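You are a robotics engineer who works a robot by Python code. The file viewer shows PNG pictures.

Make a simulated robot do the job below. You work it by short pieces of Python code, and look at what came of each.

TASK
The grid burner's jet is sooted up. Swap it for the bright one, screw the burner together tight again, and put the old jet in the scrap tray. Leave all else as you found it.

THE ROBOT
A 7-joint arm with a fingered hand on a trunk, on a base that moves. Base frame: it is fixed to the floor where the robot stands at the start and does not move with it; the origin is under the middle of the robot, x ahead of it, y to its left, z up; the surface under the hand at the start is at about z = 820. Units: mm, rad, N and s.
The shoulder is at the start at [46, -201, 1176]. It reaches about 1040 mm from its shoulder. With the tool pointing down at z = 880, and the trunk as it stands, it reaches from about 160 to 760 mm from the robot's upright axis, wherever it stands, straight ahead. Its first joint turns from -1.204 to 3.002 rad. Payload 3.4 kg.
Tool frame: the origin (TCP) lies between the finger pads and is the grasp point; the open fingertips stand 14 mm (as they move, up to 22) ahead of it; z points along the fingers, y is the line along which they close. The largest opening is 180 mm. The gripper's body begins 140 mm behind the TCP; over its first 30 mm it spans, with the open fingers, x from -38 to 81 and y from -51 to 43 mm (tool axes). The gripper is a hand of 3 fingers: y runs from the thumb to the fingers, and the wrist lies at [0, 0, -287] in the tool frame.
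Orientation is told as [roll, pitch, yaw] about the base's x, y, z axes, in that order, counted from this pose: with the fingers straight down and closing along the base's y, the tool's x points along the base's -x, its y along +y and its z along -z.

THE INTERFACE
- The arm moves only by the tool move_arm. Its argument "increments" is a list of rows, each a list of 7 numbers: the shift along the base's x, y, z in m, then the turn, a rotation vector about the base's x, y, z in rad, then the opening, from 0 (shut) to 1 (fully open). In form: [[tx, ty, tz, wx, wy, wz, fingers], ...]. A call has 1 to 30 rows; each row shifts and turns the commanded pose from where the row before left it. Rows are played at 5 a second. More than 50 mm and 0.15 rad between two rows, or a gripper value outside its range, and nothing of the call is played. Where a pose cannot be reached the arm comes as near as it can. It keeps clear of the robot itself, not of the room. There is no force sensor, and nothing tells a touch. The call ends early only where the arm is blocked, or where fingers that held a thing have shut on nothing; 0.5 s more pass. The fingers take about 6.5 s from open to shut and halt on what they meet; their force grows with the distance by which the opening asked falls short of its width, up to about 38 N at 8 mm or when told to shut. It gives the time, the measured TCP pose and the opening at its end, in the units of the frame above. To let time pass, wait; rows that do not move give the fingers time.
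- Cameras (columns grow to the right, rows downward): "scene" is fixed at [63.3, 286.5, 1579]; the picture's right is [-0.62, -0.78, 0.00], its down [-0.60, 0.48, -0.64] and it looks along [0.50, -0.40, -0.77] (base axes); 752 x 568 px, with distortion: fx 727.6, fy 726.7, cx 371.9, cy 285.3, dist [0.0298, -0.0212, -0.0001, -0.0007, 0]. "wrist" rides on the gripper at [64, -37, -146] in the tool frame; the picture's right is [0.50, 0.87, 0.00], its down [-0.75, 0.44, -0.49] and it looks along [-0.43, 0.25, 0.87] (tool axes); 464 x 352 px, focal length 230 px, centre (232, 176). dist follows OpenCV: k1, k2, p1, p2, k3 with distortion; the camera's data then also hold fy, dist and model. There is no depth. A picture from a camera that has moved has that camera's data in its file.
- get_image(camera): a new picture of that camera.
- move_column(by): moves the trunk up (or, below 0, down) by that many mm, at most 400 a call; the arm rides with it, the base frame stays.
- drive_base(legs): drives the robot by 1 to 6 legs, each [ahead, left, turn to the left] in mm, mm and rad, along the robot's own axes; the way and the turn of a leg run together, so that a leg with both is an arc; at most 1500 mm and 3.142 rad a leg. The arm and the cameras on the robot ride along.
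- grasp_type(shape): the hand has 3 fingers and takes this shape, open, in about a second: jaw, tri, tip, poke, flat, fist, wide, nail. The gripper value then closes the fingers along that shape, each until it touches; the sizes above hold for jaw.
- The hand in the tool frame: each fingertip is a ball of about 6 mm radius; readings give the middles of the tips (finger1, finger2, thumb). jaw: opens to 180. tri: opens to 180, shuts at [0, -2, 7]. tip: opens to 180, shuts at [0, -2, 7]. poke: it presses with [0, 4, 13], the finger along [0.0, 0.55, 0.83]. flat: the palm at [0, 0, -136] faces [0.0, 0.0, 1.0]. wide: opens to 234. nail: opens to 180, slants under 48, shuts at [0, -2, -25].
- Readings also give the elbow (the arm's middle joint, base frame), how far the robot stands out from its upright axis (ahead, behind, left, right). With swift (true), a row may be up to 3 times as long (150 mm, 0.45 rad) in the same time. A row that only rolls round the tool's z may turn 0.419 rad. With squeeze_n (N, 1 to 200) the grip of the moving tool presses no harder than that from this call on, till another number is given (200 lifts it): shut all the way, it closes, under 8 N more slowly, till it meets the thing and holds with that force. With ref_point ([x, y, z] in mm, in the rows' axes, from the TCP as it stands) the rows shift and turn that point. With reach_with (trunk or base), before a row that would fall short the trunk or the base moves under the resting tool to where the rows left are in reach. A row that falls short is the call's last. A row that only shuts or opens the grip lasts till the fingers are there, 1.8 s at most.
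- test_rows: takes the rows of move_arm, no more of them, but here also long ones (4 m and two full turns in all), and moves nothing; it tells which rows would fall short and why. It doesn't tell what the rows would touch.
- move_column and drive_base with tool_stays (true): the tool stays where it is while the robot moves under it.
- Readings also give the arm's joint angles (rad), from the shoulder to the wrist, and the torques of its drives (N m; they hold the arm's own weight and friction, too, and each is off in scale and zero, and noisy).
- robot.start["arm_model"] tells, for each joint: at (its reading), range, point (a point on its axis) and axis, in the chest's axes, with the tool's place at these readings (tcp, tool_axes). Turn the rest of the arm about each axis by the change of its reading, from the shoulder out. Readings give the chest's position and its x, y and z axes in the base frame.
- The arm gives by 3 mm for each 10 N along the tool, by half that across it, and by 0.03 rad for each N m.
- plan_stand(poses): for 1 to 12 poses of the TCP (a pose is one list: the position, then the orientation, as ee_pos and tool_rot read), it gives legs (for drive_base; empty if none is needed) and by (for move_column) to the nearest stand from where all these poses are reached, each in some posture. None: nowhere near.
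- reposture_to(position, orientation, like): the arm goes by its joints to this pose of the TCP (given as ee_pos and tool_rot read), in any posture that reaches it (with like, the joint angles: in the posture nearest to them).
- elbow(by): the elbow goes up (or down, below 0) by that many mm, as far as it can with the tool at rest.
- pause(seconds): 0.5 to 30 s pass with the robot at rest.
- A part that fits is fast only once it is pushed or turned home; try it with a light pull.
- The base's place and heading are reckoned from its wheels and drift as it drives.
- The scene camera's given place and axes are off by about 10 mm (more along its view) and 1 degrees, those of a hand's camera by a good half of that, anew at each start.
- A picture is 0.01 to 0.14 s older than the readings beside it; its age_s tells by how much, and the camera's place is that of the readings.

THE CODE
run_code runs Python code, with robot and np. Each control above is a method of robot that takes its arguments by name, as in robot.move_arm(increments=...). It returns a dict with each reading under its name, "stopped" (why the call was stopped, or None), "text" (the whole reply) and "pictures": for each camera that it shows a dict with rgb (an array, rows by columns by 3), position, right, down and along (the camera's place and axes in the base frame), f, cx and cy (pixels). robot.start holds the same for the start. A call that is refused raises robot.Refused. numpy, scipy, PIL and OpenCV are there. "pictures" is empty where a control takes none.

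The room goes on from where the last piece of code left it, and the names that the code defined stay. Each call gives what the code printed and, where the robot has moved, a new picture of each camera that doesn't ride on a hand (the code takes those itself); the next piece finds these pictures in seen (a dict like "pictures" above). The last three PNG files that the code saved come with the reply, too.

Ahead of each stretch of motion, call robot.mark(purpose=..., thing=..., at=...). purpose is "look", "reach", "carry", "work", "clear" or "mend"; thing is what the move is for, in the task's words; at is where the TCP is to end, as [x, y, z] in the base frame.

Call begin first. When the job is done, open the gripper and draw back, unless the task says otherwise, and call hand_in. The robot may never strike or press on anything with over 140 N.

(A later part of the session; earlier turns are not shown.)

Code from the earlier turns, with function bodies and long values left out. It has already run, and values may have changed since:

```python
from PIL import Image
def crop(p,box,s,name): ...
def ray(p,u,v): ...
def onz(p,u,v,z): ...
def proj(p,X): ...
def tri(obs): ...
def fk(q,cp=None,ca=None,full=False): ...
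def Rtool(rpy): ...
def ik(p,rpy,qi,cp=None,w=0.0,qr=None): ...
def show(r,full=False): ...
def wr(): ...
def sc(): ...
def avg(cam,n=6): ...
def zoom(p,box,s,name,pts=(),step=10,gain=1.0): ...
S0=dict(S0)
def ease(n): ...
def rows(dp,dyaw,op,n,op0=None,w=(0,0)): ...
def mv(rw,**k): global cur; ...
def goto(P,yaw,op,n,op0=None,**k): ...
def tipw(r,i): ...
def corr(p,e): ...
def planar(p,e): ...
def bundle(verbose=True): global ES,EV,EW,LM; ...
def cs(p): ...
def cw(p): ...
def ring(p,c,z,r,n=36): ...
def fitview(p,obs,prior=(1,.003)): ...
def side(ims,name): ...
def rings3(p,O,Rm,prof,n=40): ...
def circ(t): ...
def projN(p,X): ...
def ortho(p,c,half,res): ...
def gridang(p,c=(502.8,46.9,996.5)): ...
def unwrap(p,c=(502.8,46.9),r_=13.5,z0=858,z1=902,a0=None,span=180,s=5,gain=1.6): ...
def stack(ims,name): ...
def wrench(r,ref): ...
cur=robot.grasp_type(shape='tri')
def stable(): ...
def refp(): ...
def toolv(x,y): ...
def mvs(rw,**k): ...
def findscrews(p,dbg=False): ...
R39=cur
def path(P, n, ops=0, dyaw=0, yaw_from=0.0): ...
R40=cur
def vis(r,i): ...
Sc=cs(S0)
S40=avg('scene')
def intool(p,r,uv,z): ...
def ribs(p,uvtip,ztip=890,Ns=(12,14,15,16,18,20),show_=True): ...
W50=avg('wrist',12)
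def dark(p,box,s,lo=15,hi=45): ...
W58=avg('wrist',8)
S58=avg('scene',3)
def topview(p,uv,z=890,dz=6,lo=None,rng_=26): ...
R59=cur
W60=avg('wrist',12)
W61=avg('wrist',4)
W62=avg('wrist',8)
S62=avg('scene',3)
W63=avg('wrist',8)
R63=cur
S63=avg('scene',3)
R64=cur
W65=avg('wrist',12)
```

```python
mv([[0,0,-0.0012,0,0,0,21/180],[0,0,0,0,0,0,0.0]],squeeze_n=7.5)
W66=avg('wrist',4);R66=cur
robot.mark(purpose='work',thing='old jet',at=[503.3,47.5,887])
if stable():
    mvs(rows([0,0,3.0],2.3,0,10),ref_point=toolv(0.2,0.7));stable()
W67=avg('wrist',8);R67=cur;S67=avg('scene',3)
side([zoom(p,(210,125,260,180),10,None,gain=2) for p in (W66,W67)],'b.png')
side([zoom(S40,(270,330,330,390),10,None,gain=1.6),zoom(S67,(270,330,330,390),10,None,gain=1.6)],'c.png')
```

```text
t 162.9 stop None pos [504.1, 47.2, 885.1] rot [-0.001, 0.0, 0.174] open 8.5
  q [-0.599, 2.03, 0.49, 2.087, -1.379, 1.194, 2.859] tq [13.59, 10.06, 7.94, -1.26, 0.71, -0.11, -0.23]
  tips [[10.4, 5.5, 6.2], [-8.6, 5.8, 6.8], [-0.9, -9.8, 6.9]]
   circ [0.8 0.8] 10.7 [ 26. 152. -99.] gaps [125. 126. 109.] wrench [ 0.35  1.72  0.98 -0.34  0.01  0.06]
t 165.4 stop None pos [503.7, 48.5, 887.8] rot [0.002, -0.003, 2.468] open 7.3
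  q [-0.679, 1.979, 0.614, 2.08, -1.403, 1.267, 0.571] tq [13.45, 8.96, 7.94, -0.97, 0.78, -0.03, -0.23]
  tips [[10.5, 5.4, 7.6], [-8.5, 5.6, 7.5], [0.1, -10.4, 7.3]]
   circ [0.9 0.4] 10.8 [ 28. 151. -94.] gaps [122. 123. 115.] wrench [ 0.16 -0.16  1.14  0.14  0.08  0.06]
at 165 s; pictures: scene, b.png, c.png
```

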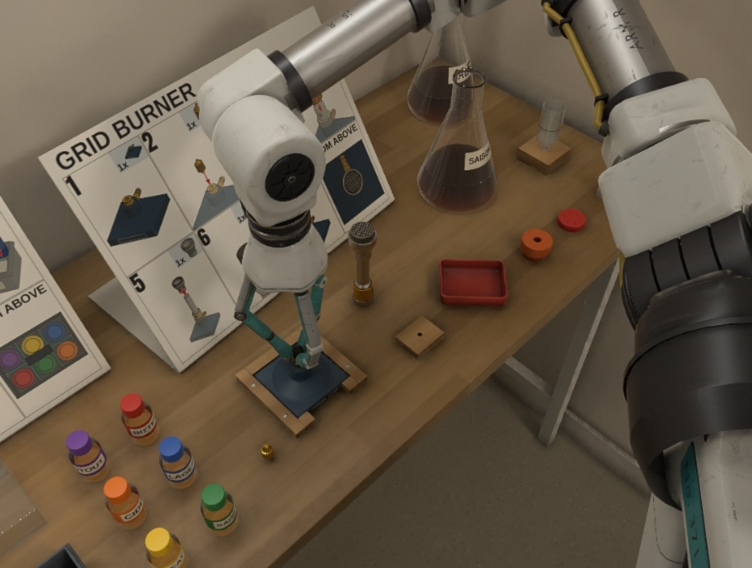

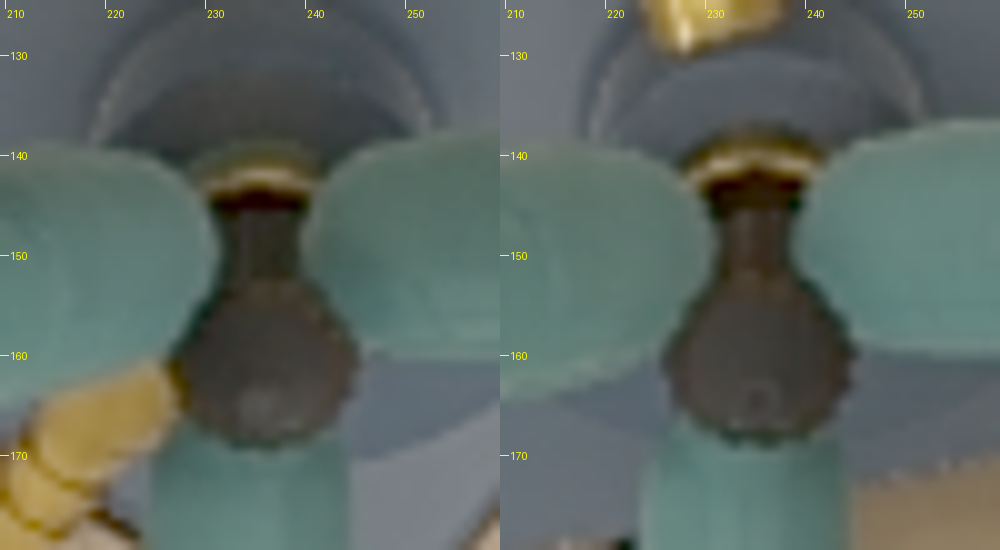

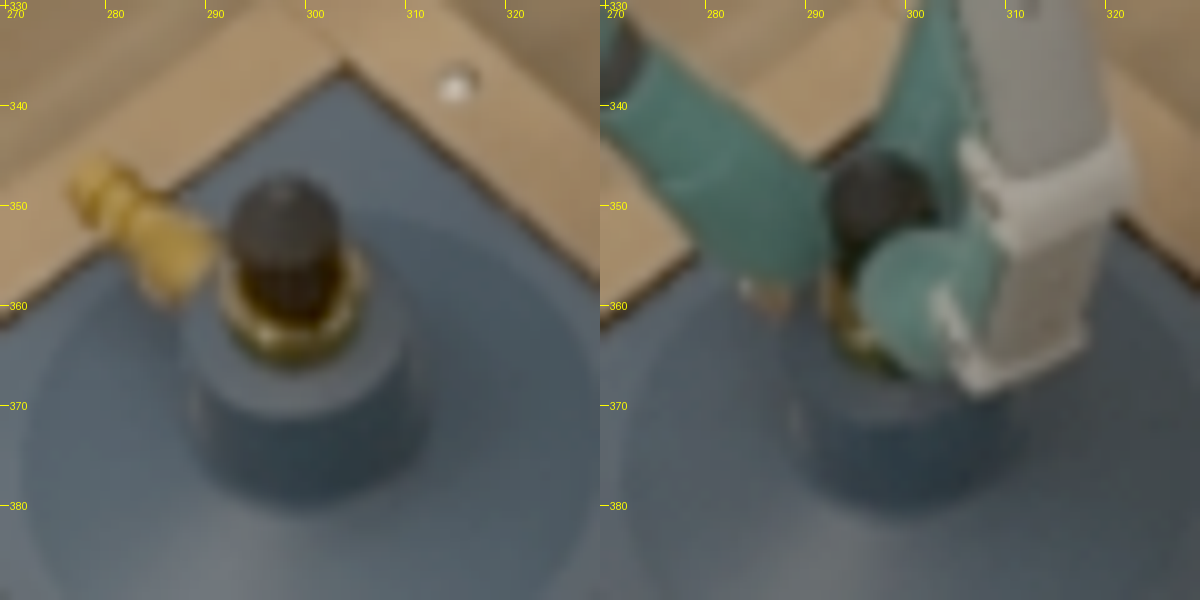

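```python
robot.mark(purpose='carry',thing='old jet',at=[478,-215,850])
mv(rows([0,0,22],0,0,5),squeeze_n=5);stable()
W68=avg('wrist',8);R68=cur;S68=avg('scene',6)
side([zoom(p,(210,115,260,180),10,None,gain=2) for p in (W67,W68)],'b.png')
side([zoom(S40,(270,320,330,390),10,None,gain=1.6),zoom(S68,(270,320,330,390),10,None,gain=1.6)],'c.png')
def simik(r,wps,dyaw=0,wt=np.ones(7),n=30):
    q=np.array(r['joint angles']);cp=np.array(r['chest position']);ca=np.array(r['chest axes']).T;prev=np.array(r['ee_pos'])
    for w in wps:
        d=np.r_[(np.array(w)-prev)/1000,0,0,dyaw/len(wps)]/n;prev=np.array(w)
        for k in range(n):
            p,R,pts,axs=fk(q,cp,ca,True);J=np.array([np.r_[np.cross(a,p-o)/1000,a] for a,o in zip(axs,pts)]).T
            q=q+wt*(np.linalg.pinv(J*wt)@d)
        print(w,q.round(2),fk(q,cp,ca,True)[2][3].round())
simik(R39,[[504,46,973],[558,-94,895]]);print(R40['joint angles'])
TR=np.mean([onz(Sc,u,v,843) for u,v in ((440,260),(504,261),(508,297),(440,296))],0);print('tray',TR)
simik(cur,[[490,20,950],[465,-100,950],[478,-215,900],[478,-215,850]])
simik(cur,[[490,20,950],[465,-100,950],[478,-215,900],[478,-215,850]],dyaw=1.6)
```

```text
t 166.8 stop None pos [502.2, 48.6, 909.9] rot [0.002, -0.003, 2.466] open 7.3
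  q [-0.634, 1.977, 0.623, 2.082, -1.368, 1.309, 0.564] tq [13.38, 9.91, 7.99, -0.98, 0.84, 0.08, -0.15]
  tips [[9.8, 6.5, 7.8], [-9.7, 6.6, 6.4], [0.1, -10.4, 7.3]]
   circ [0.  0.9] 11.3 [ 30. 150. -90.] gaps [120. 120. 120.] wrench [-0.33  1.03  1.53 -0.31 -0.06 -0.02]
[504, 46, 973] [-0.38  2.05  0.48  2.07 -1.22  1.35 -0.09] [ 474. -300. 1332.]
[558, -94, 895] [-0.21  1.28  0.52  2.05 -1.73  1.89 -0.42] [ 415. -402. 1078.]
[-0.293, 1.326, 0.576, 2.037, -1.702, 1.836, -0.436]
tray [ 480.65087953 -222.58644863  843.        ]
[490, 20, 950] [-0.49  1.87  0.63  2.14 -1.35  1.47  0.55] [ 479. -333. 1270.]
[465, -100, 950] [-0.33  1.28  0.8   2.3  -1.54  2.02  0.39] [ 405. -414. 1085.]
[478, -215, 900] [-0.53  0.87  1.16  2.25 -1.82  2.21 -0.14] [ 285. -436.  984.]
[478, -215, 850] [-0.58  0.78  1.08  2.26 -1.93  2.11 -0.22] [ 253. -436.  968.]
[490, 20, 950] [-0.51  1.86  0.65  2.14 -1.35  1.47  0.15] [ 479. -333. 1267.]
[465, -100, 950] [-0.36  1.28  0.82  2.3  -1.54  2.01 -0.41] [ 404. -415. 1088.]
[478, -215, 900] [-0.57  0.88  1.17  2.26 -1.81  2.19 -1.34] [ 283. -441.  991.]
[478, -215, 850] [-0.66  0.82  1.1   2.26 -1.9   2.04 -1.79] [ 251. -449.  988.]
at 167 s; pictures: scene, b.png, c.png
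```

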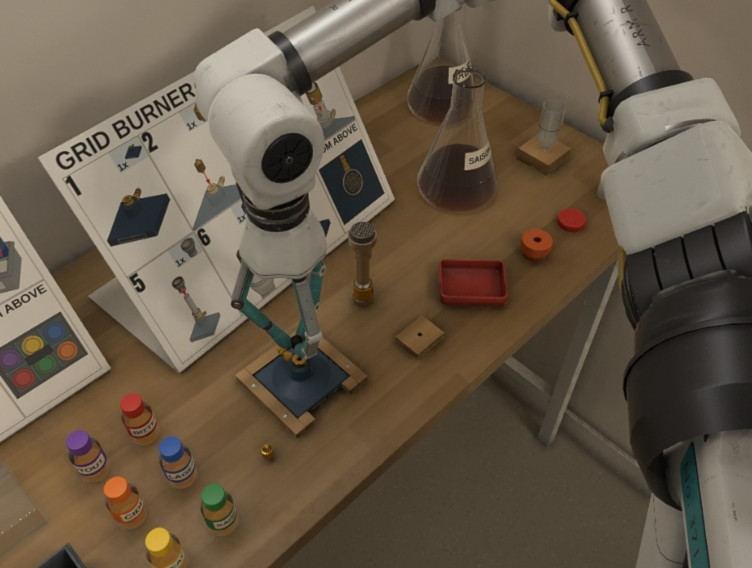

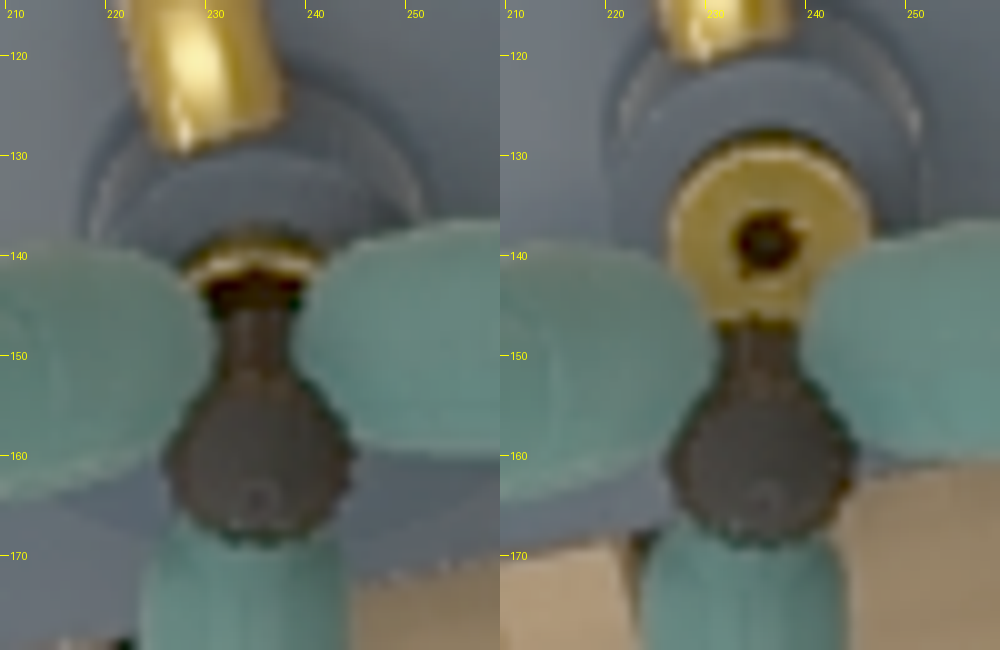

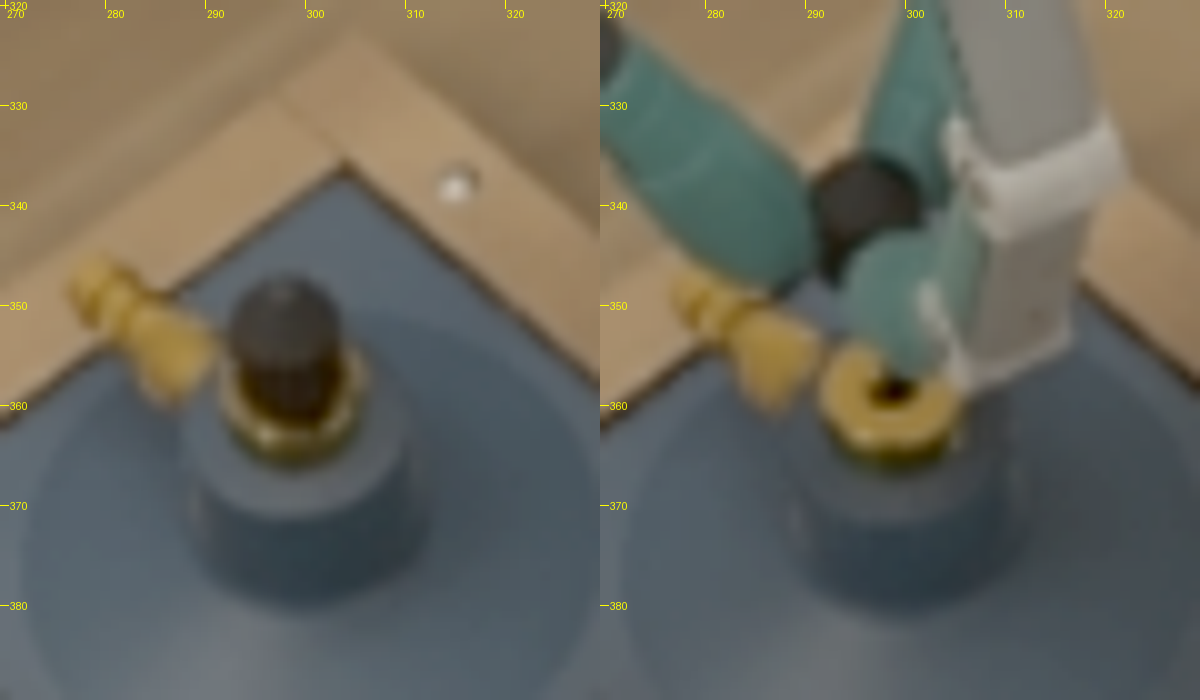

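```python
P0=np.array(cur['ee_pos'])
rw=path(np.array([[480,0,940],[455,-100,940],[478,-215,895],[480,-222,868]])-P0,18)
t=robot.test_rows(increments=rw+[[0,0,-0.022,0,0,0,0]])['text'];print(t)
if t.startswith('every'):
    mv(rw);print(cur['elbow'],cur['stands out'])
    W69=avg('wrist',3);R69=cur;S69=sc()
    zoom(W69,(0,0,464,352),2.5,'a.png',step=20,gain=1.3,pts=[proj(cw(W69),[cur['ee_pos'][0],cur['ee_pos'][1],827])])
```

```text
every row is in reach
fingertips at the last pose, as now bent (base frame): [[485.0, -232.0, 838.0], [469.0, -220.0, 839.0], [487.0, -214.0, 838.0]]
t 171.0 stop None pos [480.3, -221.9, 868.4] rot [0.002, -0.003, 2.466] open 7.2
  q [-0.899, 0.92, 1.236, 2.231, -1.763, 1.895, -0.138] tq [-1.89, 8.54, 6.8, 2.17, 0.67, -0.12, -0.25]
  tips [[10.5, 5.1, 7.7], [-10.3, 4.4, 7.3], [0.1, -10.4, 7.3]]
[251.8, -475.1, 1052.8] [284.0, 286.0, 261.0, 619.0]
at 171 s; pictures: scene, a.png
```

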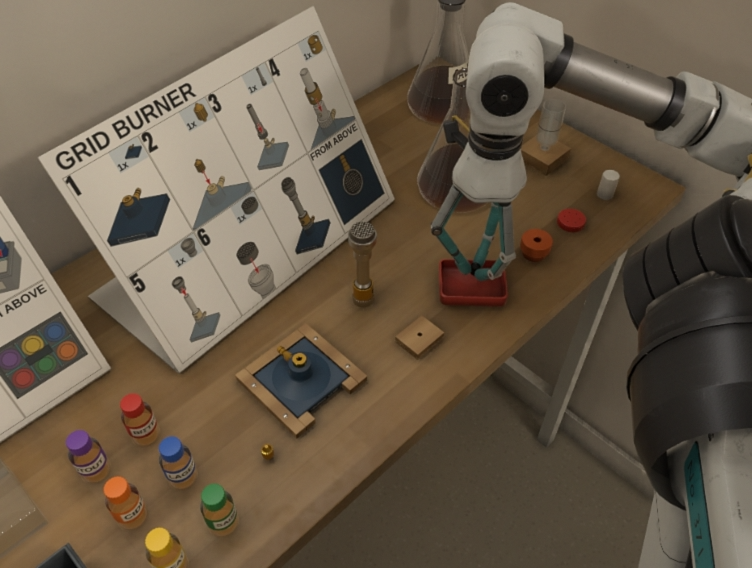

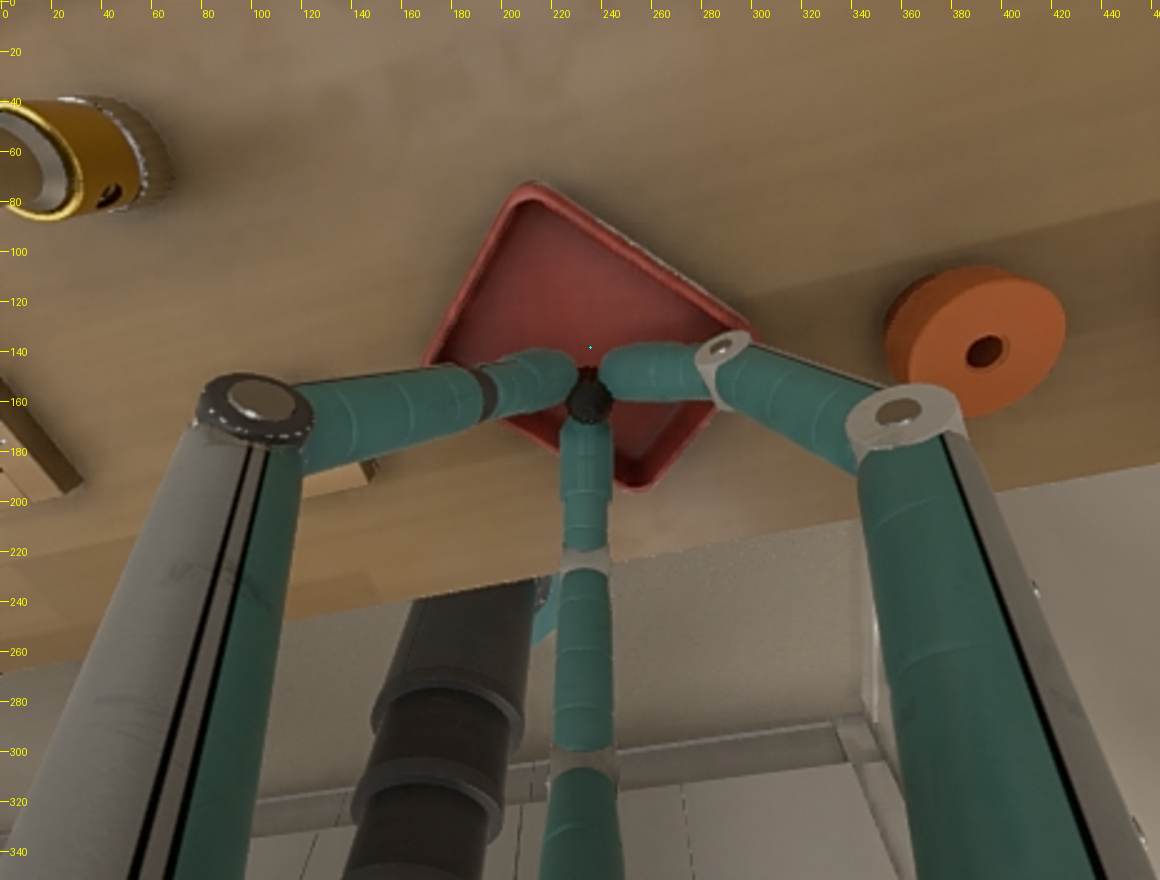

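```python
mv(rows([0,0,-23],0,0,5)+[[0,0,0,0,0,0,22/180]])
W70=avg('wrist',3);R70=cur
robot.mark(purpose='reach',thing='bright jet',at=[441.6,137.3,875])
P0=np.array(cur['ee_pos'])
rw=path(np.array([[P0[0],P0[1],900],[455,-110,945],[443,60,940],[441.8,137.2,915],[441.8,137.2,875]])-P0,29,ops=[22,24,24,24],dyaw=6.13-2.466,yaw_from=0.14)
t=robot.test_rows(increments=rw+[[0,0,-0.033,0,0,0,0.13]])['text'];print(t,max(q[5] for q in rw))
simik(cur,[[480,-222,900],[455,-110,945],[443,60,940],[441.8,137.2,915],[441.8,137.2,843]],dyaw=3.664)
zoom(W70,(150,70,320,220),5,'a.png',step=20,gain=1.5)
```

```text
t 173.1 stop None pos [479.6, -221.5, 845.5] rot [0.0, -0.003, 2.466] open 21.3
  q [-0.906, 0.897, 1.178, 2.229, -1.808, 1.845, -0.154] tq [-1.7, 8.68, 7.18, 2.55, 0.75, -0.05, -0.18]
  tips [[15.8, 9.1, 7.0], [-14.5, 9.4, 7.8], [-0.5, -17.1, 8.0]]
every row is in reach
fingertips at the last pose, as now bent (base frame): [[430.0, 148.0, 835.0], [459.0, 144.0, 835.0], [441.0, 119.0, 834.0]] 0.14691259021651995
[480, -222, 900] [-0.94  0.96  1.33  2.23 -1.68  1.93 -0.84] [ 265. -481. 1069.]
[455, -110, 945] [-0.89  1.31  1.26  2.33 -1.49  1.87 -1.1 ] [ 380. -442. 1130.]
[443, 60, 940] [-1.    1.93  1.17  2.21 -1.4   1.52 -1.41] [ 511. -287. 1242.]
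[441.8, 137.2, 915] [-1.11  2.17  1.2   2.08 -1.42  1.42 -2.05] [ 538. -199. 1253.]
[441.8, 137.2, 843] [-1.24  2.18  1.15  2.07 -1.56  1.31 -2.76] [ 545. -188. 1223.]
at 173 s; pictures: scene, a.png
```

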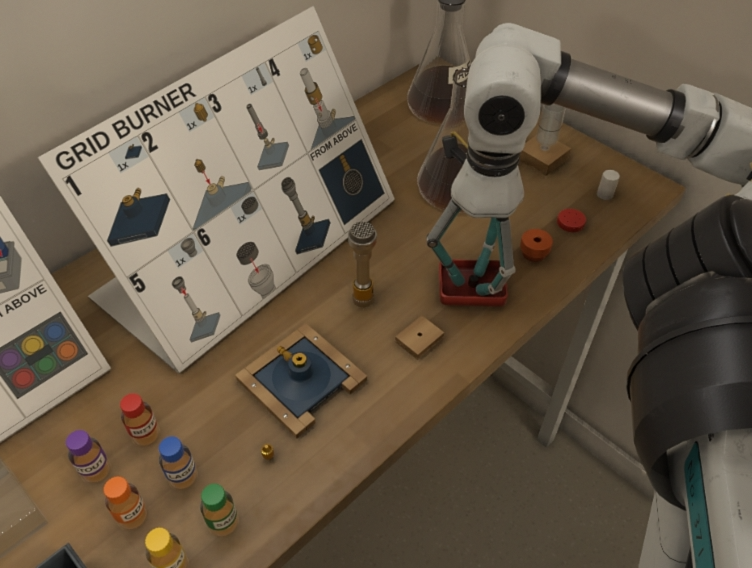

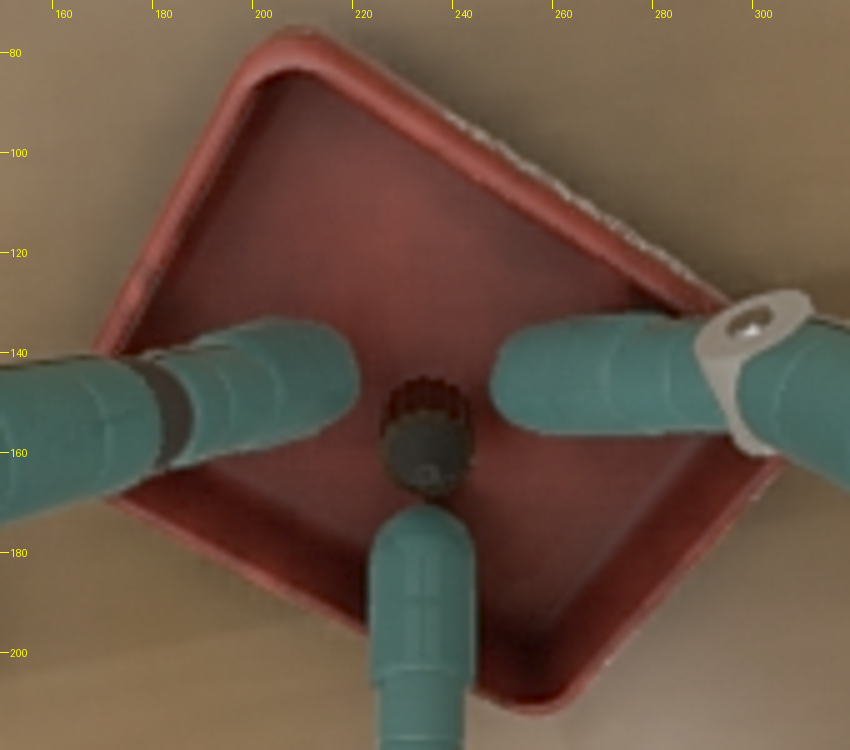

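```python
mv(rw);print(cur['elbow'],cur['stands out'])
W71=avg('wrist',8);R71=cur;S71=avg('scene',3)
zoom(W71,(0,0,464,352),2.2,'a.png',step=20,gain=1.3)
zoom(W71,(205,120,265,180),14,'b.png',gain=1.3,pts=rings3(cw(W71),np.array([441.6,137.7,824]),np.eye(3),[(6,6.7),(18,6.7),(24,2)]),step=5)
```

```text
t 179.5 stop None pos [444.0, 137.1, 875.7] rot [-0.004, -0.002, -0.147] open 21.7
  q [-0.895, 2.272, 0.805, 2.077, -1.375, 1.154, -2.824] tq [16.75, 4.77, 7.13, -1.41, 0.84, -0.07, -0.22]
  tips [[15.8, 9.1, 7.0], [-15.7, 9.2, 6.6], [-0.5, -17.1, 8.0]]
[522.8, -176.7, 1305.1] [536.0, 285.0, 261.0, 570.0]
at 180 s; pictures: scene, a.png, b.png
```

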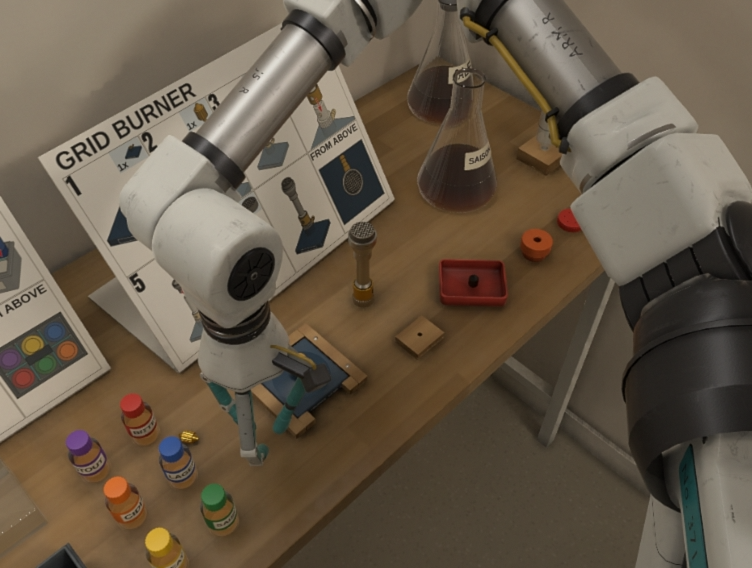

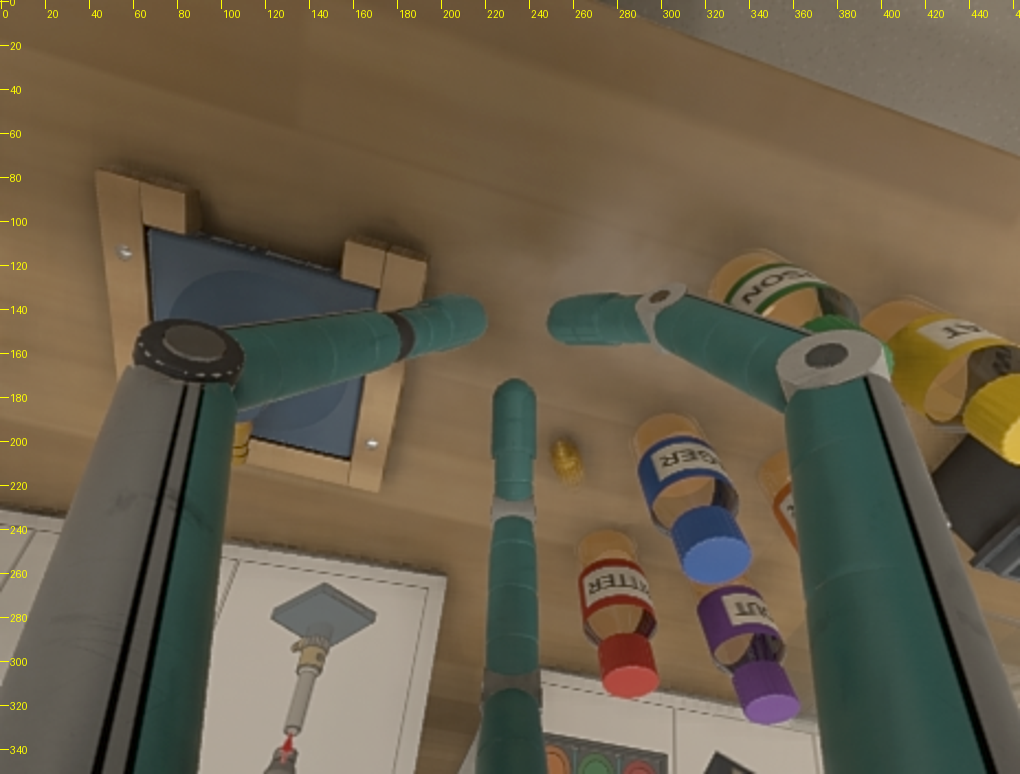

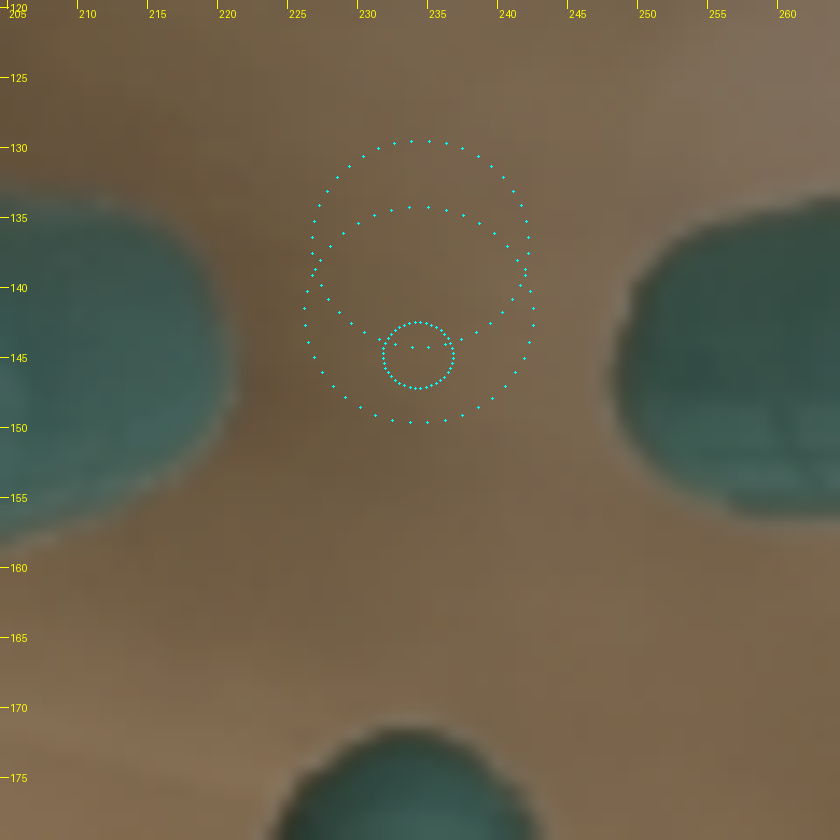

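```python
robot.mark(purpose='mend',thing='bright jet',at=[444,137,875])
cur=robot.pause(seconds=1.0);show(cur)
W72=avg('wrist',8);S72=avg('scene',8);R72=cur
side([zoom(p,(160,410,225,470),12,None,gain=1.4) for p in (S71,S72)],'a.png')
side([zoom(p,(232,185,282,235),14,None,gain=1.4) for p in (W71,W72)],'b.png')
d=np.abs(S72['rgb'].astype(int)-S0['rgb']).max(2);Image.fromarray(np.clip(d*4,0,255).astype(np.uint8)).save('c.png')
print(np.round(np.cumsum(np.array(rw)[:,:3],0)*1000+P0))
```

```text
t 180.8 stop None pos [444.0, 137.2, 875.8] rot [-0.004, -0.002, -0.149] open 21.7
  q [-0.895, 2.272, 0.805, 2.077, -1.375, 1.154, -2.822] tq [16.3, 4.53, 7.55, -1.06, 0.73, 0.01, -0.21]
  tips [[15.8, 9.1, 7.0], [-15.7, 9.2, 6.6], [-0.5, -17.1, 8.0]]
[[ 480. -222.  851.]
 [ 480. -222.  858.]
 [ 480. -222.  868.]
 [ 480. -221.  879.]
 [ 479. -218.  892.]
 [ 477. -210.  903.]
 [ 474. -195.  911.]
 [ 470. -179.  917.]
 [ 467. -163.  924.]
 [ 463. -145.  931.]
 [ 459. -126.  938.]
 [ 455. -106.  943.]
 [ 453.  -85.  944.]
 [ 452.  -64.  944.]
 [ 450.  -42.  943.]
 [ 449.  -20.  942.]
 [ 447.    1.  942.]
 [ 446.   22.  941.]
 [ 444.   42.  940.]
 [ 443.   61.  938.]
 [ 443.   79.  934.]
 [ 442.   96.  928.]
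 [ 442.  112.  923.]
 [ 442.  125.  917.]
 [ 442.  134.  908.]
 [ 442.  137.  897.]
 [ 442.  137.  888.]
 [ 442.  137.  880.]
 [ 442.  137.  875.]]
at 181 s; pictures: scene, a.png, b.png, c.png
```

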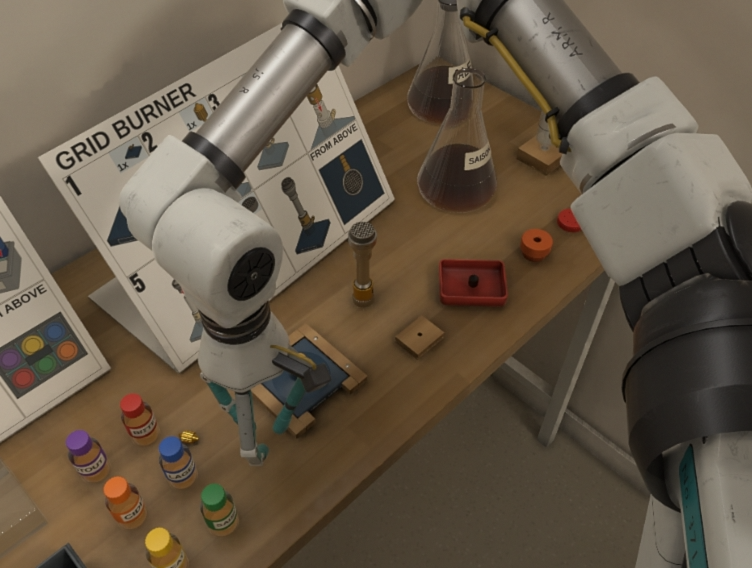

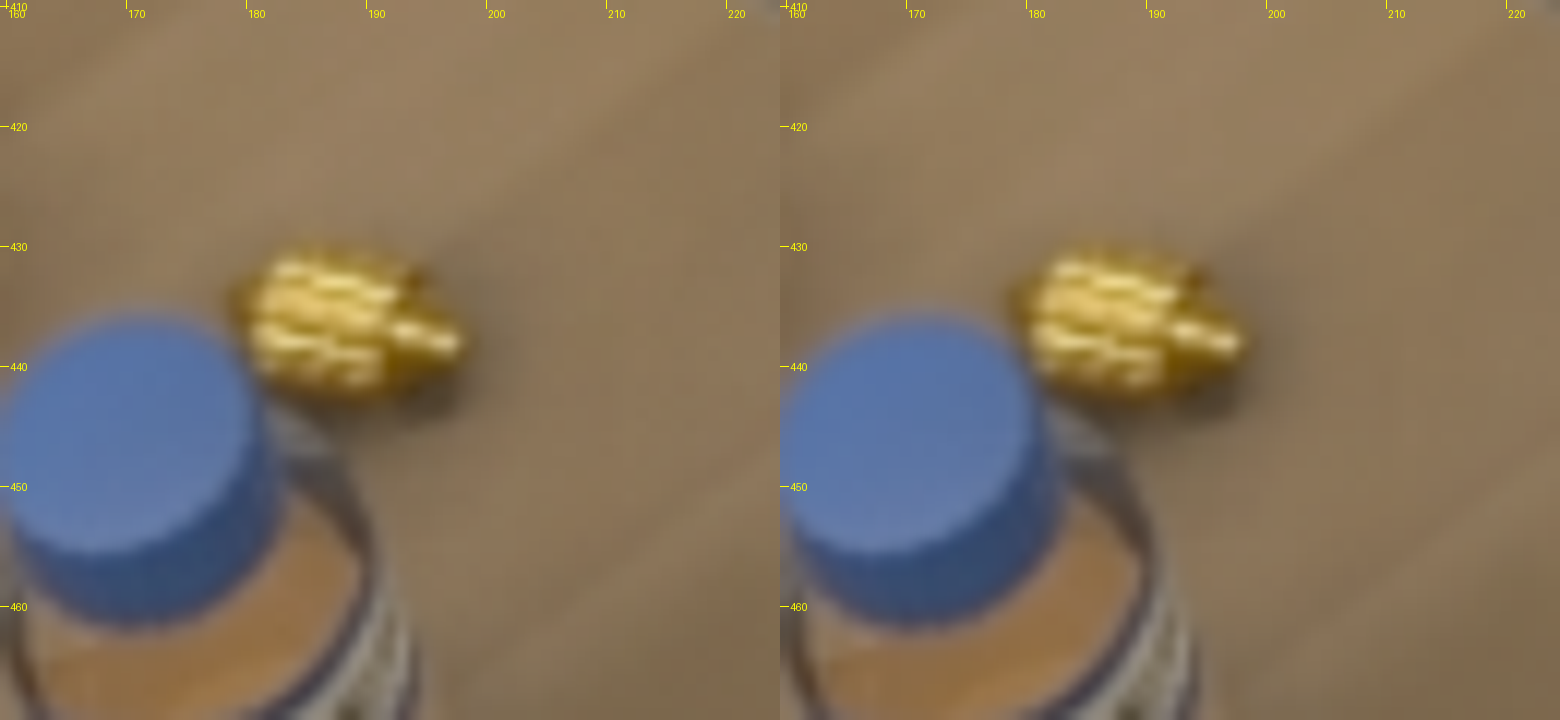

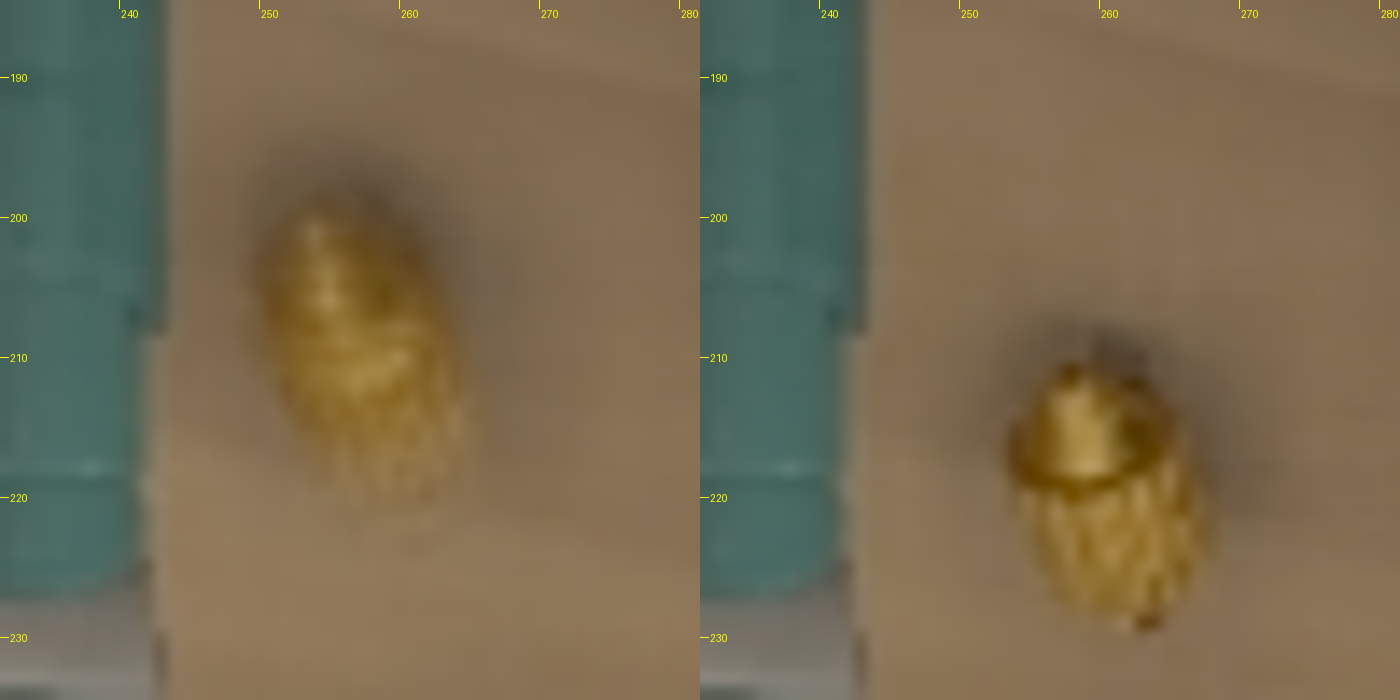

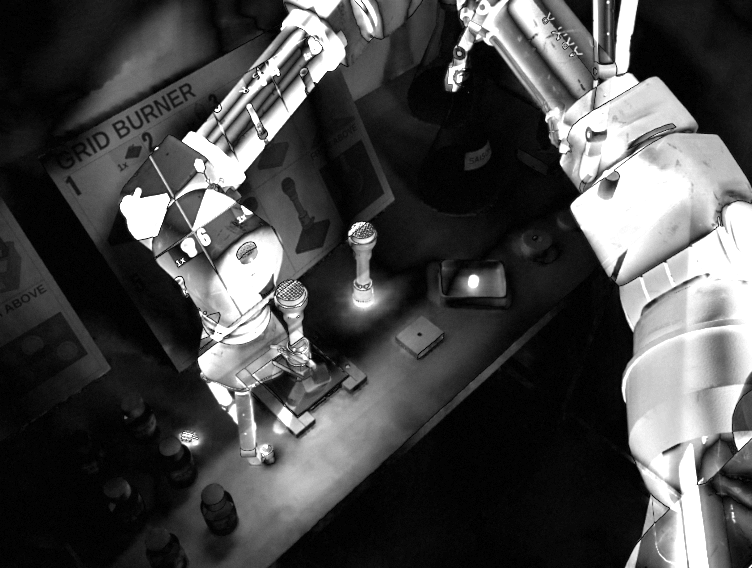

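```python
o=findscrews(W72);print(o)
W72c=fitview(W72,dict(s2=(56.3,114.3),s4=(168.9,200.8),A=(194.5,117)))
print('cone',tri([(Sc,197.5,438.6),(W72c,258,211.5)]),'body',tri([(Sc,186.7,436.3),(W72c,260.8,220.5)]))
def jetpts(p,c,ax,n=24):
    ax=np.array(ax,float);ax/=np.linalg.norm(ax);e1=np.cross(ax,[0.1,0.2,1]);e1/=np.linalg.norm(e1);e2=np.cross(ax,e1)
    return [proj(p,np.array(c)+h*ax+r_*(np.cos(a)*e1+np.sin(a)*e2)) for h,r_ in((12,1.8),(6,6.7),(-6,6.7),(-11.5,2.3)) for a in np.linspace(0,2*np.pi,n if r_>3 else 10,endpoint=False)]
JC=onz(Sc,186.9,436.2,831.2);print(JC,onz(W72c,260.8,220.3,831.2));az=np.radians(217)
ax=[np.cos(az),np.sin(az),0]
side([zoom(S72,(170,420,210,455),18,None,gain=1.4,pts=jetpts(Sc,JC,ax)),zoom(W72,(242,202,282,237),18,None,gain=1.4,pts=jetpts(W72c,onz(W72c,260.8,220.3,831.2),ax))],'a.png')
for k in('cb','cr','cg','co','cp'):
    v=LM[k]-JC;print(k,np.hypot(*v[:2]).round(),np.degrees(np.arctan2(v[1],v[0])).round())
zoom(S0,(60,380,260,545),6,'b.png',gain=1.3,pts=sum([rings3(Sc,np.r_[LM[k][:2],824.5],np.eye(3),[(0,18),(45,18),(71.5,12)]) for k in('cb','cr','cg')],[]),step=20)
```

```text
{'s2': (np.float64(56.1507329603985), np.float64(114.25697589240389)), 's4': (np.float64(168.88049170005888), np.float64(201.32416411132715))}
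viewfit [-1.3038e+00  1.0806e+00  1.1773e+00 -7.0000e-04 -1.3000e-03  2.7000e-03] [ 0.1 -1.9  1.7 -0.8 -1.9  2.8]
cone (array([509.4, 190.3, 829.3]), [0.4, 0.4]) body (array([519.9, 198.5, 828.6]), [0.2, 0.2])
[518.15847151 198.62448488 831.2       ] [517.97437317 197.21809082 831.2       ]
cb 47.0 145.0
cr 49.0 45.0
cg 116.0 170.0
co 103.0 117.0
cp 103.0 74.0
at 181 s; pictures: a.png, b.png
```

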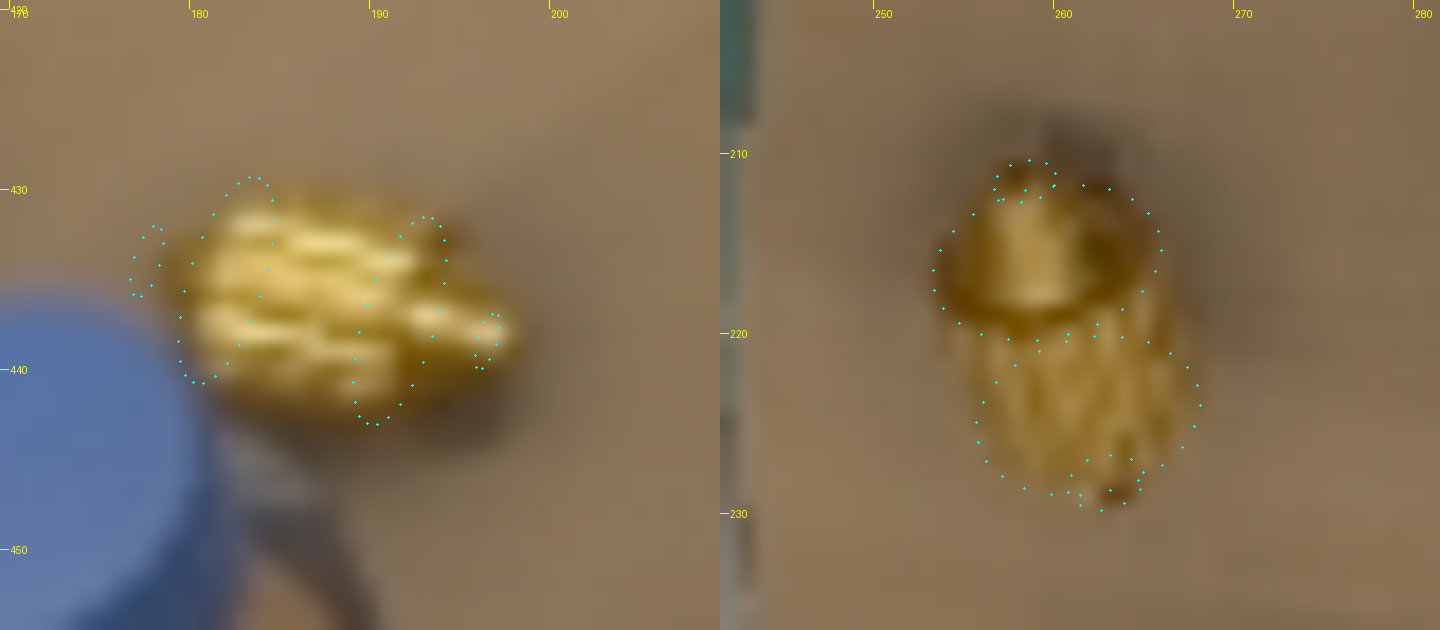

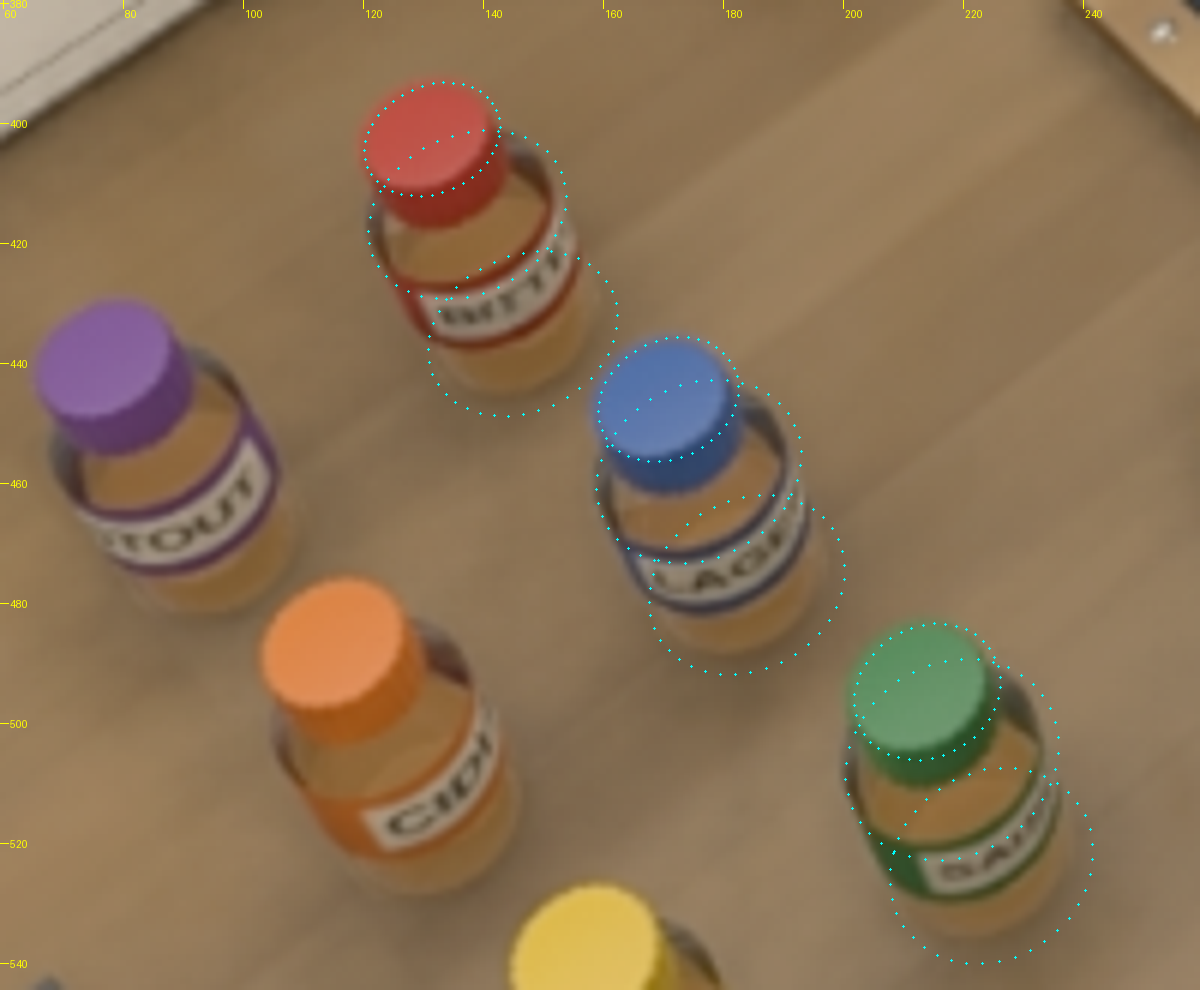

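```python
def sim(q,cp,ca,steps,n=20,verbose=True):
    for dp,w in steps:
        d=np.r_[np.array(dp)/1000,w]/n
        for k in range(n):
            p,R,pts,axs=fk(q,cp,ca,True);J=np.array([np.r_[np.cross(a,p-o)/1000,a] for a,o in zip(axs,pts)]).T
            q=q+np.linalg.pinv(J)@d
        p,R,pts,axs=fk(q,cp,ca,True)
        if verbose:print(p.round(),'z',R[:,2].round(2),'y',R[:,1].round(2),q.round(2),'elbow',pts[3].round(),'wrist',pts[5].round())
    return q
cp=np.array(cur['chest position']);ca=np.array(cur['chest axes']).T;q=np.array(cur['joint angles'])
for psi in (45,55,65):
    print(psi);ps=np.radians(psi);xa=np.array([np.sin(ps),-np.cos(ps),0])
    steps=[([68,56,-38],[0,0,np.radians(305)-6.134]),([-9,-145,90],[0,0,np.radians(psi+90-305)]),([0,0,-10],xa*np.pi/4),([0,0,-20],xa*np.pi/4),([0,0,-12],[0,0,0])]
    sim(q,cp,ca,steps)
    print(robot.test_rows(increments=[[*map(float,np.array(a)/1000),*map(float,b),0.1] for a,b in steps])['text'])
```

```text
45
[509. 194. 839.] z [ 0.   -0.01 -1.  ] y [ 0.82  0.58 -0.  ] [-1.01  2.41  0.77  1.78 -1.29  1.07 -2.2 ] elbow [ 537. -119. 1292.] wrist [ 509.  196. 1126.]
[495.  51. 927.] z [ 0.    0.02 -1.  ] y [-0.7  -0.71 -0.01] [-0.35  2.15  0.26  2.11 -1.21  1.1   0.59] elbow [ 470. -279. 1359.] wrist [ 495.   47. 1214.]
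[487.  61. 922.] z [ 0.48  0.54 -0.7 ] y [-0.49 -0.5  -0.72] [ 0.42  1.92 -0.51  2.69 -2.41  0.81  1.37] elbow [ 403. -404. 1295.] wrist [ 351.  -94. 1122.]
[472.  67. 914.] z [0.65 0.76 0.03] y [ 0.01  0.04 -1.  ] [ 0.24  1.54 -1.43  2.69 -4.54  1.34  2.01] elbow [ 431. -402. 1133.] wrist [ 286. -151.  905.]
[472.  67. 902.] z [0.65 0.76 0.03] y [ 0.01  0.04 -1.  ] [ 0.23  1.51 -1.44  2.66 -4.56  1.34  2.02] elbow [ 430. -400. 1123.] wrist [ 286. -151.  893.]
would fall short: row 3, 4, 5 (row 3: joint 4 at its end (1 is at the shoulder); short by 3.0 mm and 0.227 rad; another posture of the arm reaches the last pose; with reach_with the robot looks for a place from which the rows are in reach)
fingertips at the last pose, as now bent (base frame): [[518.0, 42.0, 876.0], [496.0, 64.0, 876.0], [508.0, 54.0, 903.0]]
55
[509. 194. 839.] z [ 0.   -0.01 -1.  ] y [ 0.82  0.58 -0.  ] [-1.01  2.41  0.77  1.78 -1.29  1.07 -2.2 ] elbow [ 537. -119. 1292.] wrist [ 509.  196. 1126.]
[495.  51. 927.] z [-0.    0.01 -1.  ] y [-0.57 -0.82 -0.01] [-0.37  2.13  0.3   2.1  -1.22  1.13  0.42] elbow [ 473. -282. 1352.] wrist [ 496.   47. 1214.]
[485.  59. 921.] z [ 0.37  0.61 -0.7 ] y [-0.39 -0.58 -0.72] [ 0.63  1.99 -0.8   2.6  -2.27  0.52  1.  ] elbow [ 370. -425. 1302.] wrist [ 377. -117. 1121.]
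[464.  72. 915.] z [0.49 0.87 0.04] y [ 0.02  0.03 -1.  ] [ 1.56  1.76 -2.69  2.63 -4.74  0.97  2.23] elbow [ 374. -447. 1153.] wrist [ 325. -179.  905.]
[464.  72. 903.] z [0.49 0.87 0.04] y [ 0.02  0.03 -1.  ] [ 1.57  1.7  -2.74  2.6  -4.75  1.03  2.23] elbow [ 392. -435. 1149.] wrist [ 325. -179.  893.]
would fall short: row 3, 4, 5 (row 3: joint 4 at its end (1 is at the shoulder); short by 1.0 mm and 0.105 rad; another posture of the arm reaches the last pose; with reach_with the robot looks for a place from which the rows are in reach)
fingertips at the last pose, as now bent (base frame): [[519.0, 45.0, 876.0], [493.0, 63.0, 876.0], [507.0, 55.0, 903.0]]
65
[509. 194. 839.] z [ 0.   -0.01 -1.  ] y [ 0.82  0.58 -0.  ] [-1.01  2.41  0.77  1.78 -1.29  1.07 -2.2 ] elbow [ 537. -119. 1292.] wrist [ 509.  196. 1126.]
[495.  51. 927.] z [-0.    0.01 -1.  ] y [-0.42 -0.91 -0.01] [-0.39  2.11  0.33  2.1  -1.24  1.15  0.26] elbow [ 475. -285. 1344.] wrist [ 496.   47. 1214.]
[494. 144. 970.] z [0.37 0.84 0.38] y [-0.91  0.41 -0.02] [ 2.74  3.18 -2.85  2.09 -0.93  0.77 -0.4 ] elbow [  51. -218.  821.] wrist [387. -98. 860.]
[493. 142. 951.] z [0.15 0.34 0.93] y [-0.9   0.44 -0.01] [ 3.17  3.38 -2.84  1.41 -0.46  1.55 -0.95] elbow [122. -53. 798.] wrist [449.  44. 684.]
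[493. 142. 939.] z [0.15 0.34 0.93] y [-0.9   0.44 -0.01] [ 3.18  3.37 -2.84  1.37 -0.45  1.58 -0.97] elbow [126. -54. 798.] wrist [449.  44. 672.]
every row is in reach
fingertips at the last pose, as now bent (base frame): [[519.0, 48.0, 876.0], [491.0, 61.0, 876.0], [506.0, 55.0, 903.0]]
at 181 s; pictures: scene
```

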